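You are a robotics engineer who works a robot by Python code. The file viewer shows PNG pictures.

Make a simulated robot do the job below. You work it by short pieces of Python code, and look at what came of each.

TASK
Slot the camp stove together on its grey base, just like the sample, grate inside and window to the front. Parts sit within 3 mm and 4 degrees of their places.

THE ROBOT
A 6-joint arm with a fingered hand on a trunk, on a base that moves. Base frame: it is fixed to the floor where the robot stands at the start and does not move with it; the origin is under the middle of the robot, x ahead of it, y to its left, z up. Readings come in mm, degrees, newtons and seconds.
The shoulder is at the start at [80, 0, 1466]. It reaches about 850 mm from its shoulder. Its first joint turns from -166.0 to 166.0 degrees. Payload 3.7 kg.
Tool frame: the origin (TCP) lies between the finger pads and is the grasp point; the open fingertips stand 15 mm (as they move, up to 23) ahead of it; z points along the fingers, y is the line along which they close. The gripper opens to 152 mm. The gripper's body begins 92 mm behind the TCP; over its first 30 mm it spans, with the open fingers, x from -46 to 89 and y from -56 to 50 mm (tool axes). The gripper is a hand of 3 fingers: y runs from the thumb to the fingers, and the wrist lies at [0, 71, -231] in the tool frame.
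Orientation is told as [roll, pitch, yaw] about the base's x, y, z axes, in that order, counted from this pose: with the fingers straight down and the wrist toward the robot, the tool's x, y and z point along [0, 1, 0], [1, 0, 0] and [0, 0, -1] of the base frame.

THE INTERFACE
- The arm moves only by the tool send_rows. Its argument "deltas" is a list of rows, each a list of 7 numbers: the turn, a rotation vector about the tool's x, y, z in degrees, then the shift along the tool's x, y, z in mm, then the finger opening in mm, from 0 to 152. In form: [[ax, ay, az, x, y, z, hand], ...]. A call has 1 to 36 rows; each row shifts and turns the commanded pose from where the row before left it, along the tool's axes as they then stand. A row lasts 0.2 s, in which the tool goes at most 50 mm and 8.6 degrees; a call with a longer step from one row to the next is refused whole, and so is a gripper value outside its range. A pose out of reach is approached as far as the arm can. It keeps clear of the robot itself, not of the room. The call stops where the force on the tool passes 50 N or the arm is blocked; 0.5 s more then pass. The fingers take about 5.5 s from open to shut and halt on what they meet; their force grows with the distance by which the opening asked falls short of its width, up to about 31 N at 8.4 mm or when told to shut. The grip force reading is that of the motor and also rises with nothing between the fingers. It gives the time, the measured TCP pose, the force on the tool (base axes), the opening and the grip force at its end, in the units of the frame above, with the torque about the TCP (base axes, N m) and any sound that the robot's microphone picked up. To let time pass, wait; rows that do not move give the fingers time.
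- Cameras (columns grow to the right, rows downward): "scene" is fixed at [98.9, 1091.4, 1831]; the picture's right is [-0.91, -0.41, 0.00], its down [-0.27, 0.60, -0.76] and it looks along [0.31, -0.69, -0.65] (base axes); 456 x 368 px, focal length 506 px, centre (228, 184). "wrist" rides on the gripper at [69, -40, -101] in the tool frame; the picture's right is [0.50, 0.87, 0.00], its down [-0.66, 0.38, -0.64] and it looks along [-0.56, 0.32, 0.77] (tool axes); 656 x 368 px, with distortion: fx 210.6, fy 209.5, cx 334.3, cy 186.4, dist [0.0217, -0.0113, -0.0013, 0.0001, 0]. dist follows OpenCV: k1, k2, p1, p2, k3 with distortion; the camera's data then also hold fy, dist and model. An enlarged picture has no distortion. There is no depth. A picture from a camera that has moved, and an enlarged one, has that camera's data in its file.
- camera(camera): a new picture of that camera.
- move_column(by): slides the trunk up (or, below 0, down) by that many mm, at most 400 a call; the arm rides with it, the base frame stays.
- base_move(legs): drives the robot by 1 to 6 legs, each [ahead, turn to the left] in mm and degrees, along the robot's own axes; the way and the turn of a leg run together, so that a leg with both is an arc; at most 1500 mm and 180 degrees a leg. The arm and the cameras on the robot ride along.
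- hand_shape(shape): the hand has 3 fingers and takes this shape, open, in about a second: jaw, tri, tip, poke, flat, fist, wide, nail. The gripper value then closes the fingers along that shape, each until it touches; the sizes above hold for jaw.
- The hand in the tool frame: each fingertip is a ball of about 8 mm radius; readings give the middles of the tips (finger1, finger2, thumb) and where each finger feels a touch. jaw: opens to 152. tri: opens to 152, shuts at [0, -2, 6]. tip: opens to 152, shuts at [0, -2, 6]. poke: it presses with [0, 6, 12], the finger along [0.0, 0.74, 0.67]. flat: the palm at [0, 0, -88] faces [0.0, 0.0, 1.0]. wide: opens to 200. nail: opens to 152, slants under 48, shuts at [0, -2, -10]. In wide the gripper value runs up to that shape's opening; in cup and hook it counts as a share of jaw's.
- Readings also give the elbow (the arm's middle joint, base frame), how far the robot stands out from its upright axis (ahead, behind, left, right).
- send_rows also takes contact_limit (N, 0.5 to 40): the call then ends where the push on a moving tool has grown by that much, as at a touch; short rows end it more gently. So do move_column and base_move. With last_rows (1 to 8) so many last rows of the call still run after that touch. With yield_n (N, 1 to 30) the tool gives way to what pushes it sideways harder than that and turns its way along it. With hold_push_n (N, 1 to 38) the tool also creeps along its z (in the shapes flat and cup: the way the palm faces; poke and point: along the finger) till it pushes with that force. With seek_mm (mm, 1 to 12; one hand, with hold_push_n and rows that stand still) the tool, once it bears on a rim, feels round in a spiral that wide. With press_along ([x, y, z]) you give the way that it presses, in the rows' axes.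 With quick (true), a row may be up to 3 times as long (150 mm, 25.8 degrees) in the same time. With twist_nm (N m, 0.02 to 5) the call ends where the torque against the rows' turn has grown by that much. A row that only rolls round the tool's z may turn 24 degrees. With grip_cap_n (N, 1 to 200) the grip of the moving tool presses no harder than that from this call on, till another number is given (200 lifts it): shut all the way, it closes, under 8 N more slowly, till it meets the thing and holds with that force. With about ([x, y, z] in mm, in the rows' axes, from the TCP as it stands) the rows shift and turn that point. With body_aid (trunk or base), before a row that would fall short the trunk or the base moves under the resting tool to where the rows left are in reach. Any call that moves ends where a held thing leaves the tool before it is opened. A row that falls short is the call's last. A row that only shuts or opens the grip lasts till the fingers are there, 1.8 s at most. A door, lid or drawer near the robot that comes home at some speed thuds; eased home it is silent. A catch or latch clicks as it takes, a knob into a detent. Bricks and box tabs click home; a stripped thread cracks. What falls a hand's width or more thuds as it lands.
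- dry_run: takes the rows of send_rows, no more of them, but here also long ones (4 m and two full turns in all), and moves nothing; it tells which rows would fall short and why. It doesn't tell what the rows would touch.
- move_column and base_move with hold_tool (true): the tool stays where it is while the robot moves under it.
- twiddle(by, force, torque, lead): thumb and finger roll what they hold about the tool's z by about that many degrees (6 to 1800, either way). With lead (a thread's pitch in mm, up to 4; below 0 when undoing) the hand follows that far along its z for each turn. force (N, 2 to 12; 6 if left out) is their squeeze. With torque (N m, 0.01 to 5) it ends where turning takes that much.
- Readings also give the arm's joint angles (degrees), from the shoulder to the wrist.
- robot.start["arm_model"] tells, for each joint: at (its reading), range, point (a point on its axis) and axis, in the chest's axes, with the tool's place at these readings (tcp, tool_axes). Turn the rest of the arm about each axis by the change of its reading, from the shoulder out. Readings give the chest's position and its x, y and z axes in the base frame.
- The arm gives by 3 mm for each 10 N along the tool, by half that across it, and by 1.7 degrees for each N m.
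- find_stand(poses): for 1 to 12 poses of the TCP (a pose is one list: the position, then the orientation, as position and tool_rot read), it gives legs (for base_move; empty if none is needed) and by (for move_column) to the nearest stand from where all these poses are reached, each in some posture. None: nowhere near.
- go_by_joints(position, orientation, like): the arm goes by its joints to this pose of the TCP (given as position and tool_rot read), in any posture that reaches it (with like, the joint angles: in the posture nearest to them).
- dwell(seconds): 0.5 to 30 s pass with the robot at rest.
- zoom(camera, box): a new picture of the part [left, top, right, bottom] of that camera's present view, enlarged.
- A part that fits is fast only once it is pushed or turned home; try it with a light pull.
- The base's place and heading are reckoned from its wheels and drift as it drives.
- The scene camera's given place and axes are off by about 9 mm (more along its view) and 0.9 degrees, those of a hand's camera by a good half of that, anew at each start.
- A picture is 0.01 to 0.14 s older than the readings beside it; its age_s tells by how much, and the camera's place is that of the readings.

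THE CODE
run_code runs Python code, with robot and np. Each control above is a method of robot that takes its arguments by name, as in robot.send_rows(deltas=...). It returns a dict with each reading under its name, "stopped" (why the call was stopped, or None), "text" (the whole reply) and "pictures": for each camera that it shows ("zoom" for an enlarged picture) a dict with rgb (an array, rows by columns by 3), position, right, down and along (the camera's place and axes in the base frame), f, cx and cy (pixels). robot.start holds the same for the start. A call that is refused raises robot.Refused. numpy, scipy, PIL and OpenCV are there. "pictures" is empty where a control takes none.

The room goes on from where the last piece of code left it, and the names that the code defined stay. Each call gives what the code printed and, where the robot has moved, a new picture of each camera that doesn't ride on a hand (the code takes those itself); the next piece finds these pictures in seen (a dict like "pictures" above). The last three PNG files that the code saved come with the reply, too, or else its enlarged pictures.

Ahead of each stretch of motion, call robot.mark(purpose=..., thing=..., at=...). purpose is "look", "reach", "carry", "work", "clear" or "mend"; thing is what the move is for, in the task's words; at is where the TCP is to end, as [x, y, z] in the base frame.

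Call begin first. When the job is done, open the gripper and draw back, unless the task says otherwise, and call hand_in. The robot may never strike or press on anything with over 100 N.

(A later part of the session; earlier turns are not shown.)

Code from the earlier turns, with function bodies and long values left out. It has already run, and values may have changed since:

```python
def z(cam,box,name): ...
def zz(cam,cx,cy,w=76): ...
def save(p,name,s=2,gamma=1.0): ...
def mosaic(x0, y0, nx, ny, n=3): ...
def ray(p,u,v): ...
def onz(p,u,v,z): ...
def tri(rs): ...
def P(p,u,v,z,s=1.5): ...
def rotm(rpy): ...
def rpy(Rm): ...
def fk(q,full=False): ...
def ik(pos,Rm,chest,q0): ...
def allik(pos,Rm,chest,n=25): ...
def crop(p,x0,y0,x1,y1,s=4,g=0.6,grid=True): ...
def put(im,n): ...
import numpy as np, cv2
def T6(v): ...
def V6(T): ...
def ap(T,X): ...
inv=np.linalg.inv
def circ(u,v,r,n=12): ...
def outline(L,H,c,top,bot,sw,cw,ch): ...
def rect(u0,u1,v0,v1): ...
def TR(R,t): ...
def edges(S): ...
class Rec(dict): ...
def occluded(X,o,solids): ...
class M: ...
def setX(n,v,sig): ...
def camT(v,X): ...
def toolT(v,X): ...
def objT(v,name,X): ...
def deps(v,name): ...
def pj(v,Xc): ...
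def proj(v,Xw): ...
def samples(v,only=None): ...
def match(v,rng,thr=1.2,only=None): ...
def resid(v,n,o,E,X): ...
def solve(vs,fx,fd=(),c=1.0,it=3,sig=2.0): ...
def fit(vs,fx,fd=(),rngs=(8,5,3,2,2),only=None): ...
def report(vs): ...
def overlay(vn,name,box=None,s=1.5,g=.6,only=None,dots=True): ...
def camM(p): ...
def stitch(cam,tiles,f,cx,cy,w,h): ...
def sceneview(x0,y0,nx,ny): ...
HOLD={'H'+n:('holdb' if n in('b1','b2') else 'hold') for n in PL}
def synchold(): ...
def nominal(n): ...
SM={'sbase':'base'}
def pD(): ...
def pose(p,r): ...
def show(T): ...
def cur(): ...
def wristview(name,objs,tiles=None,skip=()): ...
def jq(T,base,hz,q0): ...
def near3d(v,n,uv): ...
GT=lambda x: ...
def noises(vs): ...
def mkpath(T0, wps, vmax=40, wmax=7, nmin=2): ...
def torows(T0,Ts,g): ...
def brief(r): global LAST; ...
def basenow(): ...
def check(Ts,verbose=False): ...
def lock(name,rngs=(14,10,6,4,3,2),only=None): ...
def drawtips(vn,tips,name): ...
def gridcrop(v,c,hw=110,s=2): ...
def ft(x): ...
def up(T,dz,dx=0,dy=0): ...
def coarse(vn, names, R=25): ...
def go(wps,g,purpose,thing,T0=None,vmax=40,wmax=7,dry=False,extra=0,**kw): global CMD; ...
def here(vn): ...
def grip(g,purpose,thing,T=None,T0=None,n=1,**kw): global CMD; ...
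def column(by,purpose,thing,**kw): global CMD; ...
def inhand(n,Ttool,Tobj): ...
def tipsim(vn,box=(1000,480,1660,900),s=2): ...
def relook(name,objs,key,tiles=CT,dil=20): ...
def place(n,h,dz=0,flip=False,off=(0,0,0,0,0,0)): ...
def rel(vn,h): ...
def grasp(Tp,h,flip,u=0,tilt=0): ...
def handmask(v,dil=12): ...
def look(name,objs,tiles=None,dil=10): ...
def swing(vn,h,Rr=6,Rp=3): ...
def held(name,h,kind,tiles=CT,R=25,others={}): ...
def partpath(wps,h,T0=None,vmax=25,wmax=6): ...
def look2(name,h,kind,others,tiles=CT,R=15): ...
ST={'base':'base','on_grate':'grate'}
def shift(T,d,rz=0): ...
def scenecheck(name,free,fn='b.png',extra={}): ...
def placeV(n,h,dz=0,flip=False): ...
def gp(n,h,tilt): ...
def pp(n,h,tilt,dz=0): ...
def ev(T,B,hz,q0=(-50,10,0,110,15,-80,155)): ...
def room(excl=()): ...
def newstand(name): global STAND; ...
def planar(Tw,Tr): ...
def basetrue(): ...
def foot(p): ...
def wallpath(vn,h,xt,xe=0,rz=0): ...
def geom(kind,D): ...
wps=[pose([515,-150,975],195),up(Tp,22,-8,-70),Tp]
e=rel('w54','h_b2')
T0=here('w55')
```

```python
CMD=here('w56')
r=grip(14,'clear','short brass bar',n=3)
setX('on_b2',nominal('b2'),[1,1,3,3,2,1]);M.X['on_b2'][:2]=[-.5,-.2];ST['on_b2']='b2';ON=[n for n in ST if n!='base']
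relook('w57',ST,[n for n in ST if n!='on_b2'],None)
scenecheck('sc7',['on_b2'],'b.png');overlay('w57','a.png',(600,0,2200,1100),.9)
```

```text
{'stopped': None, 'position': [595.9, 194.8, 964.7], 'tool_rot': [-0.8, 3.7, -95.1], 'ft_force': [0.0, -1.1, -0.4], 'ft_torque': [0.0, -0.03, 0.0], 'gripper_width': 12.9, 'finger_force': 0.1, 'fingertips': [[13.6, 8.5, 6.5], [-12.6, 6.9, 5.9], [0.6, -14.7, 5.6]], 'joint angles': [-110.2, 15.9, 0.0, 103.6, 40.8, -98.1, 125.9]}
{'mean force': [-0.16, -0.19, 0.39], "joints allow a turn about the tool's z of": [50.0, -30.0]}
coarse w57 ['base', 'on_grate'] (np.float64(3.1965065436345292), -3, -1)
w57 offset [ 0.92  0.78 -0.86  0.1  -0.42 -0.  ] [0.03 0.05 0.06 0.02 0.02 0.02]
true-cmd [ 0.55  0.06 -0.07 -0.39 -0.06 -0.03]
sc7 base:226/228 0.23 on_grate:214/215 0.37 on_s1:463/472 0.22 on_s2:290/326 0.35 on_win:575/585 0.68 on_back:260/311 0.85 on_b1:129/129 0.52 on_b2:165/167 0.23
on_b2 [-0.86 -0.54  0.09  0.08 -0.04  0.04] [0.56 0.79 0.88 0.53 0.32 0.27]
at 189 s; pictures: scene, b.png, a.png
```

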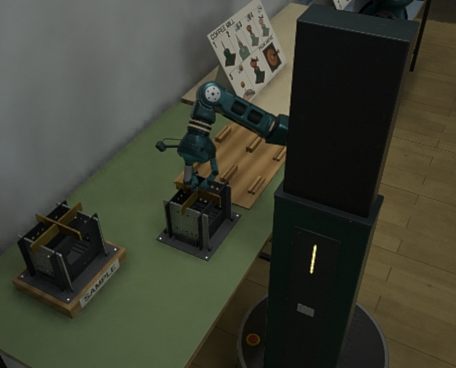

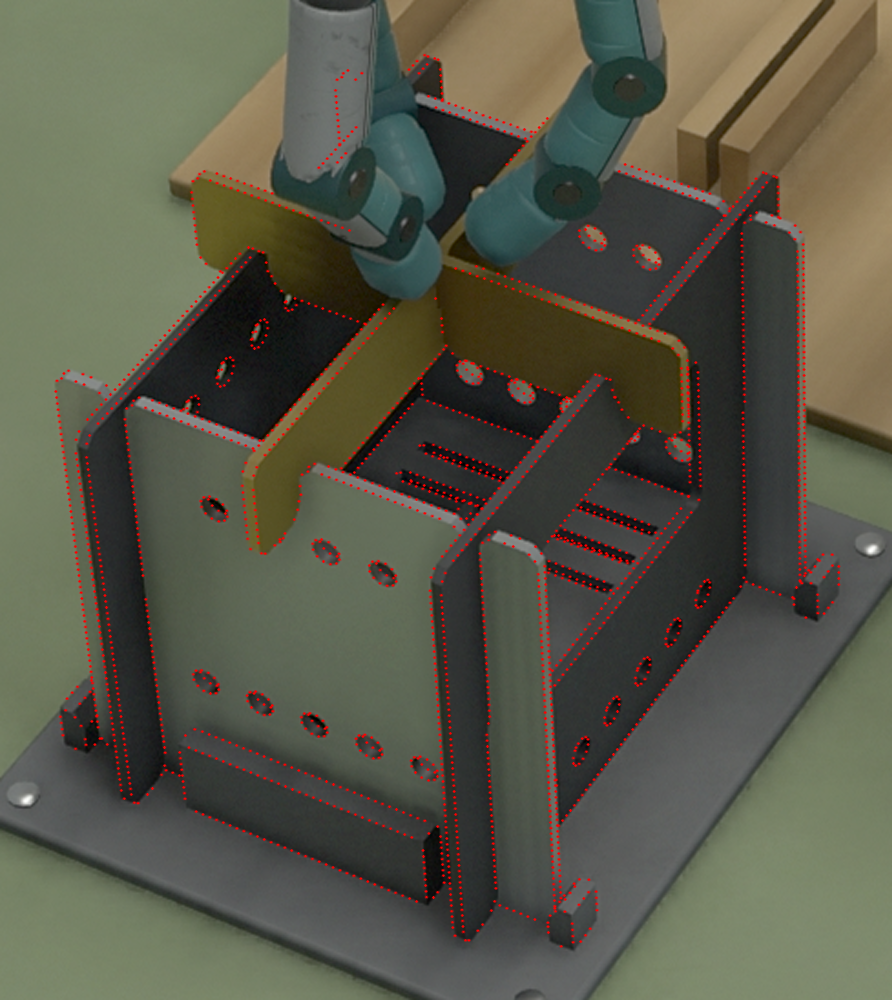

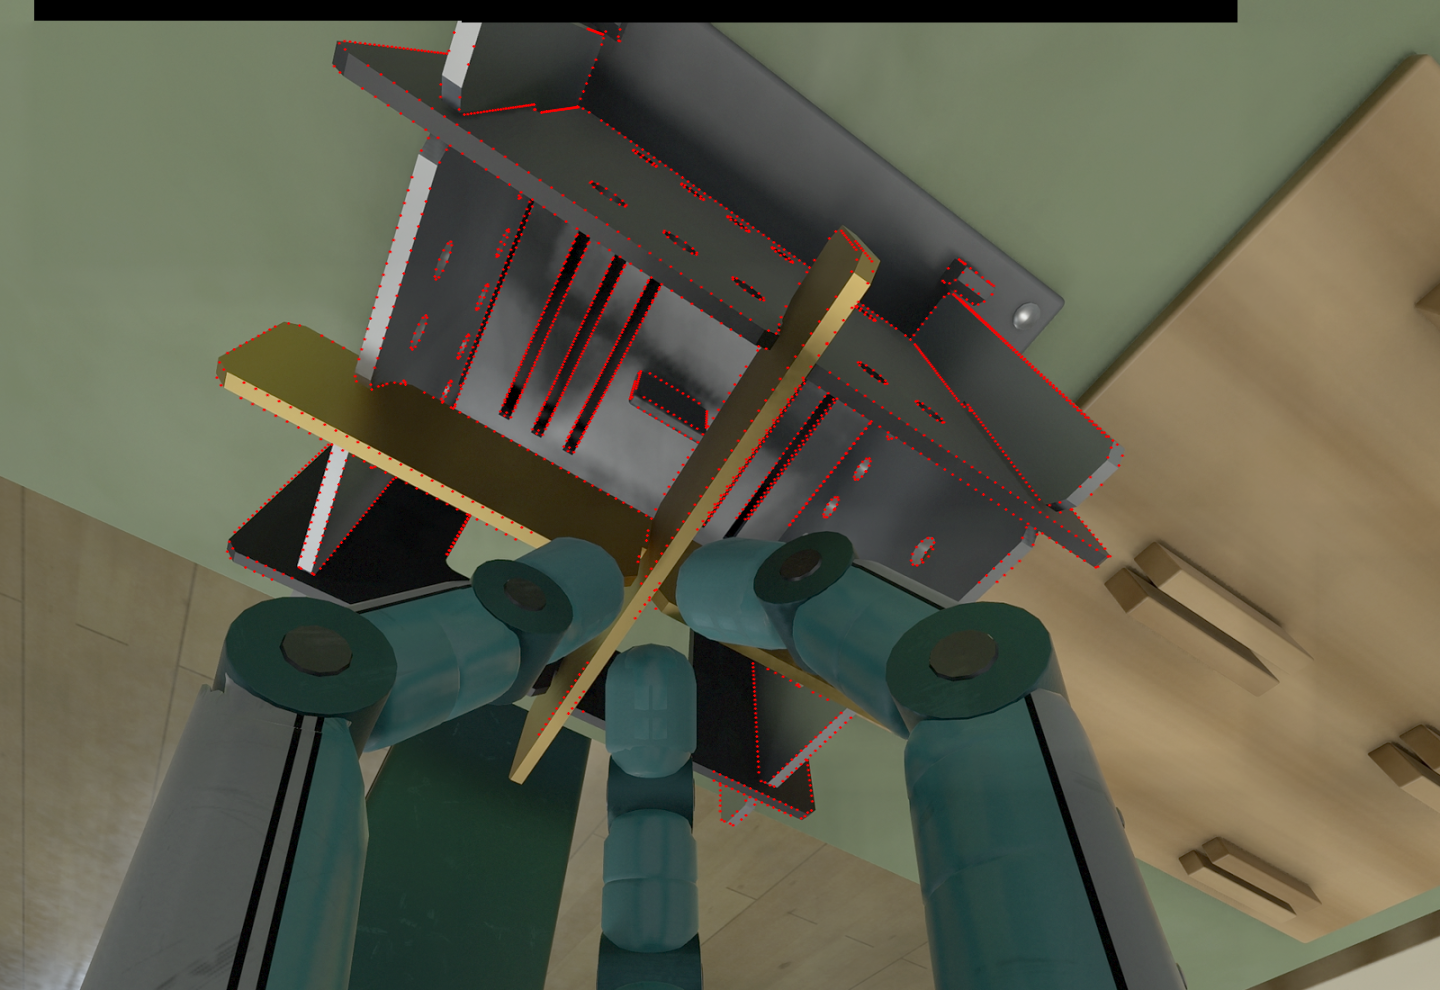

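```python
T0=CMD;wps=[up(T0,55),pose([580,20,1035],-150)]
r=go(wps,lambda i:14 if i<1 else 80,'clear','camp stove',T0=T0,vmax=30)
relook('w58',{**ST,**SM},list(ST),None)
sv=sceneview(0,85,4,4);sv['objs']={**ST,**SM,**HOLD};sv['skip']=set(HOLD);M.views['sc8']=sv;handmask(sv,6)
for n in ON: M.X0[n]=M.X[n].copy();M.Xsig[n]=np.array([3,3,3,3,3,3.])
fit(['sc8','w58'],ON+['n_w58'],rngs=(5,3,2,2));report(['sc8','w58'])
for n in ON: print(n,M.X[n]-M.X['sm_'+n[3:]],M.sd[n])
overlay('sc8','a.png',(0,380,1560,1356),.9,dots=False);overlay('w58','b.png',None,.55,dots=False)
```

```text
rows 11 min joint margin 9.0 err 0.00 end [ -88.6    10.42    0.    131.68   21.87 -106.04  159.15]
{'stopped': None, 'position': [580.3, 11.3, 1034.3], 'tool_rot': [-0.1, -0.1, -151.1], 'ft_force': [0.6, 0.3, -0.1], 'ft_torque': [-0.01, -0.01, 0.0], 'gripper_width': 78.5, 'finger_force': 0.0, 'fingertips': [[41.2, 23.7, 5.4], [-41.5, 24.1, 5.7], [-0.3, -48.3, 6.7]], 'joint angles': [-88.5, 10.3, 0.0, 131.4, 22.0, -105.8, 159.0]}
{"joints allow a turn about the tool's z of": [10.0, -30.0]}
now [ 579.58   19.66 1034.19   -0.23   -0.16 -150.01] err [-0.42 -0.34 -0.81 -0.23 -0.16 -0.01]
coarse w58 ['base', 'on_grate'] (np.float64(3.0377676150599418), 3, -1)
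w58 offset [ 0.28 -0.82 -0.98 -0.14 -0.11 -0.02] [0.2  0.13 0.23 0.04 0.05 0.03]
true-cmd [ 0.55 -0.17  0.22 -0.28 -0.28  0.03]
sc8 base:225/228 0.22 on_grate:218/218 0.41 on_s1:430/437 0.17 on_s2:334/354 0.21 on_win:534/538 0.14 on_back:323/361 0.14 on_b1:239/240 0.27 on_b2:209/209 0.30 sbase:193/201 0.43 sm_back:379/385 0.12 sm_win:688/710 0.17 sm_s1:355/366 0.29 sm_s2:314/318 0.29 sm_b1:250/250 0.24 sm_b2:205/205 0.33 sm_grate:222/238 0.27
w58 base:185/189 0.18 on_grate:93/115 0.19 on_s1:164/179 0.13 on_s2:234/252 0.24 on_win:60/60 0.04 on_back:328/338 0.10 on_b1:12/51 1.31 on_b2:44/53 0.15 sbase:80/89 0.34 sm_win:69/69 0.17 sm_s1:9/9 0.25 sm_s2:64/66 0.30
on_grate [ 0.52  0.04 -0.37  0.12 -0.04  0.23] [0.32 0.26 0.18 0.36 0.38 0.33]
on_s1 [-0.24 -0.2  -0.27  0.06  0.   -0.  ] [0.12 0.19 0.13 0.11 0.08 0.09]
on_s2 [-0.38 -0.16 -0.31  0.06 -0.03 -0.14] [0.13 0.21 0.14 0.12 0.08 0.1 ]
on_win [-0.54 -0.57 -0.37 -0.04  0.03 -0.26] [0.19 0.3  0.3  0.07 0.13 0.05]
on_back [-0.97 -0.78 -0.42 -0.01 -0.   -0.11] [0.12 0.25 0.16 0.06 0.13 0.04]
on_b1 [-0.76 -0.59 -0.87 -0.28  0.07 -0.15] [0.29 0.42 0.41 0.36 0.22 0.12]
on_b2 [-0.67 -0.92 -0.89  0.04 -0.02  0.04] [0.15 0.25 0.26 0.4  0.24 0.2 ]
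at 192 s; pictures: scene, a.png, b.png
```

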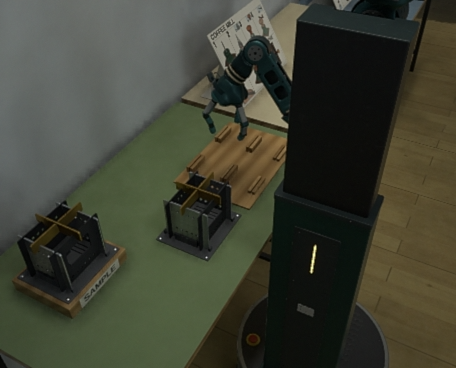

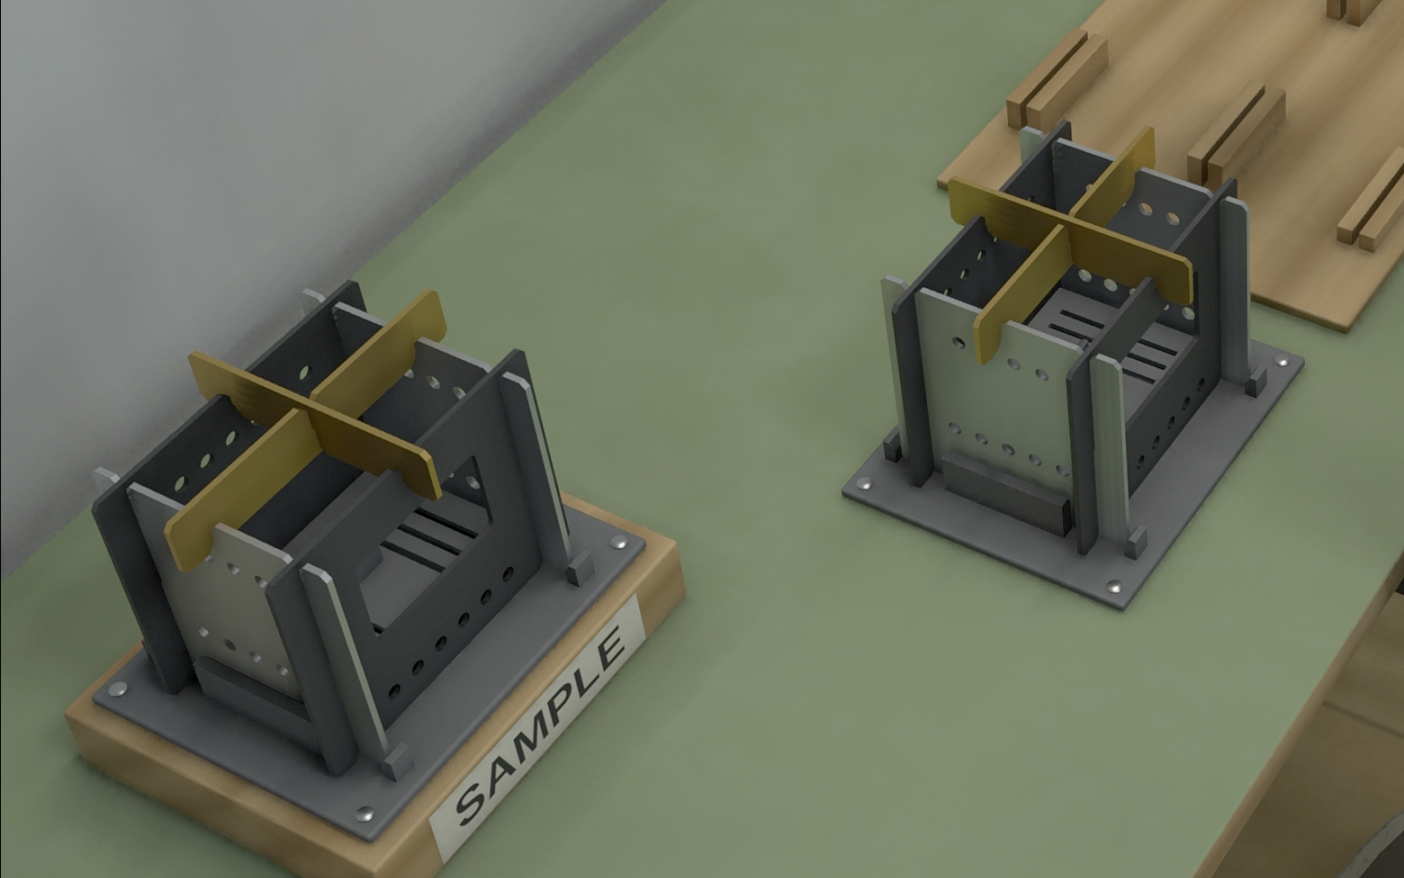

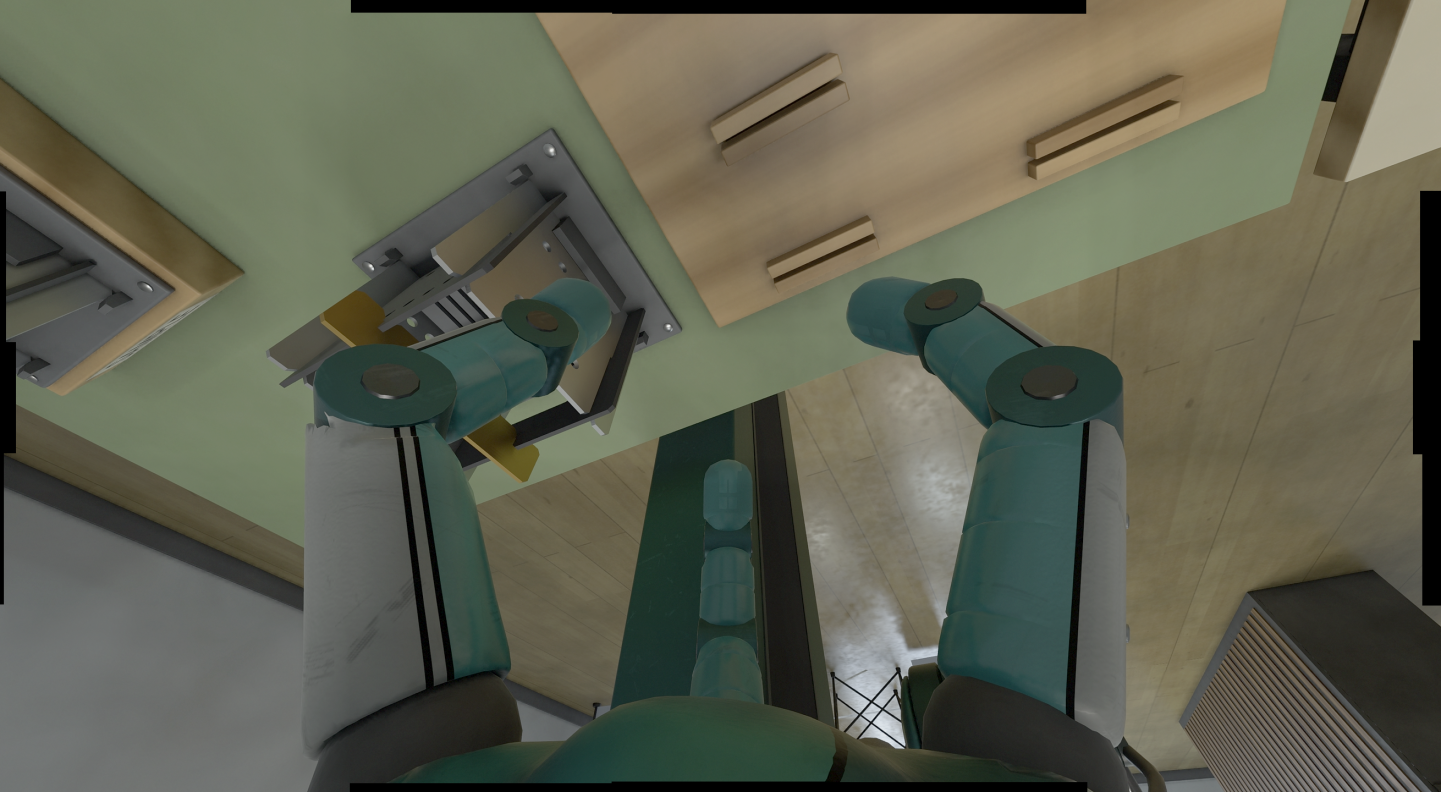

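Request:
hand_in()

```text
Handed in.
```

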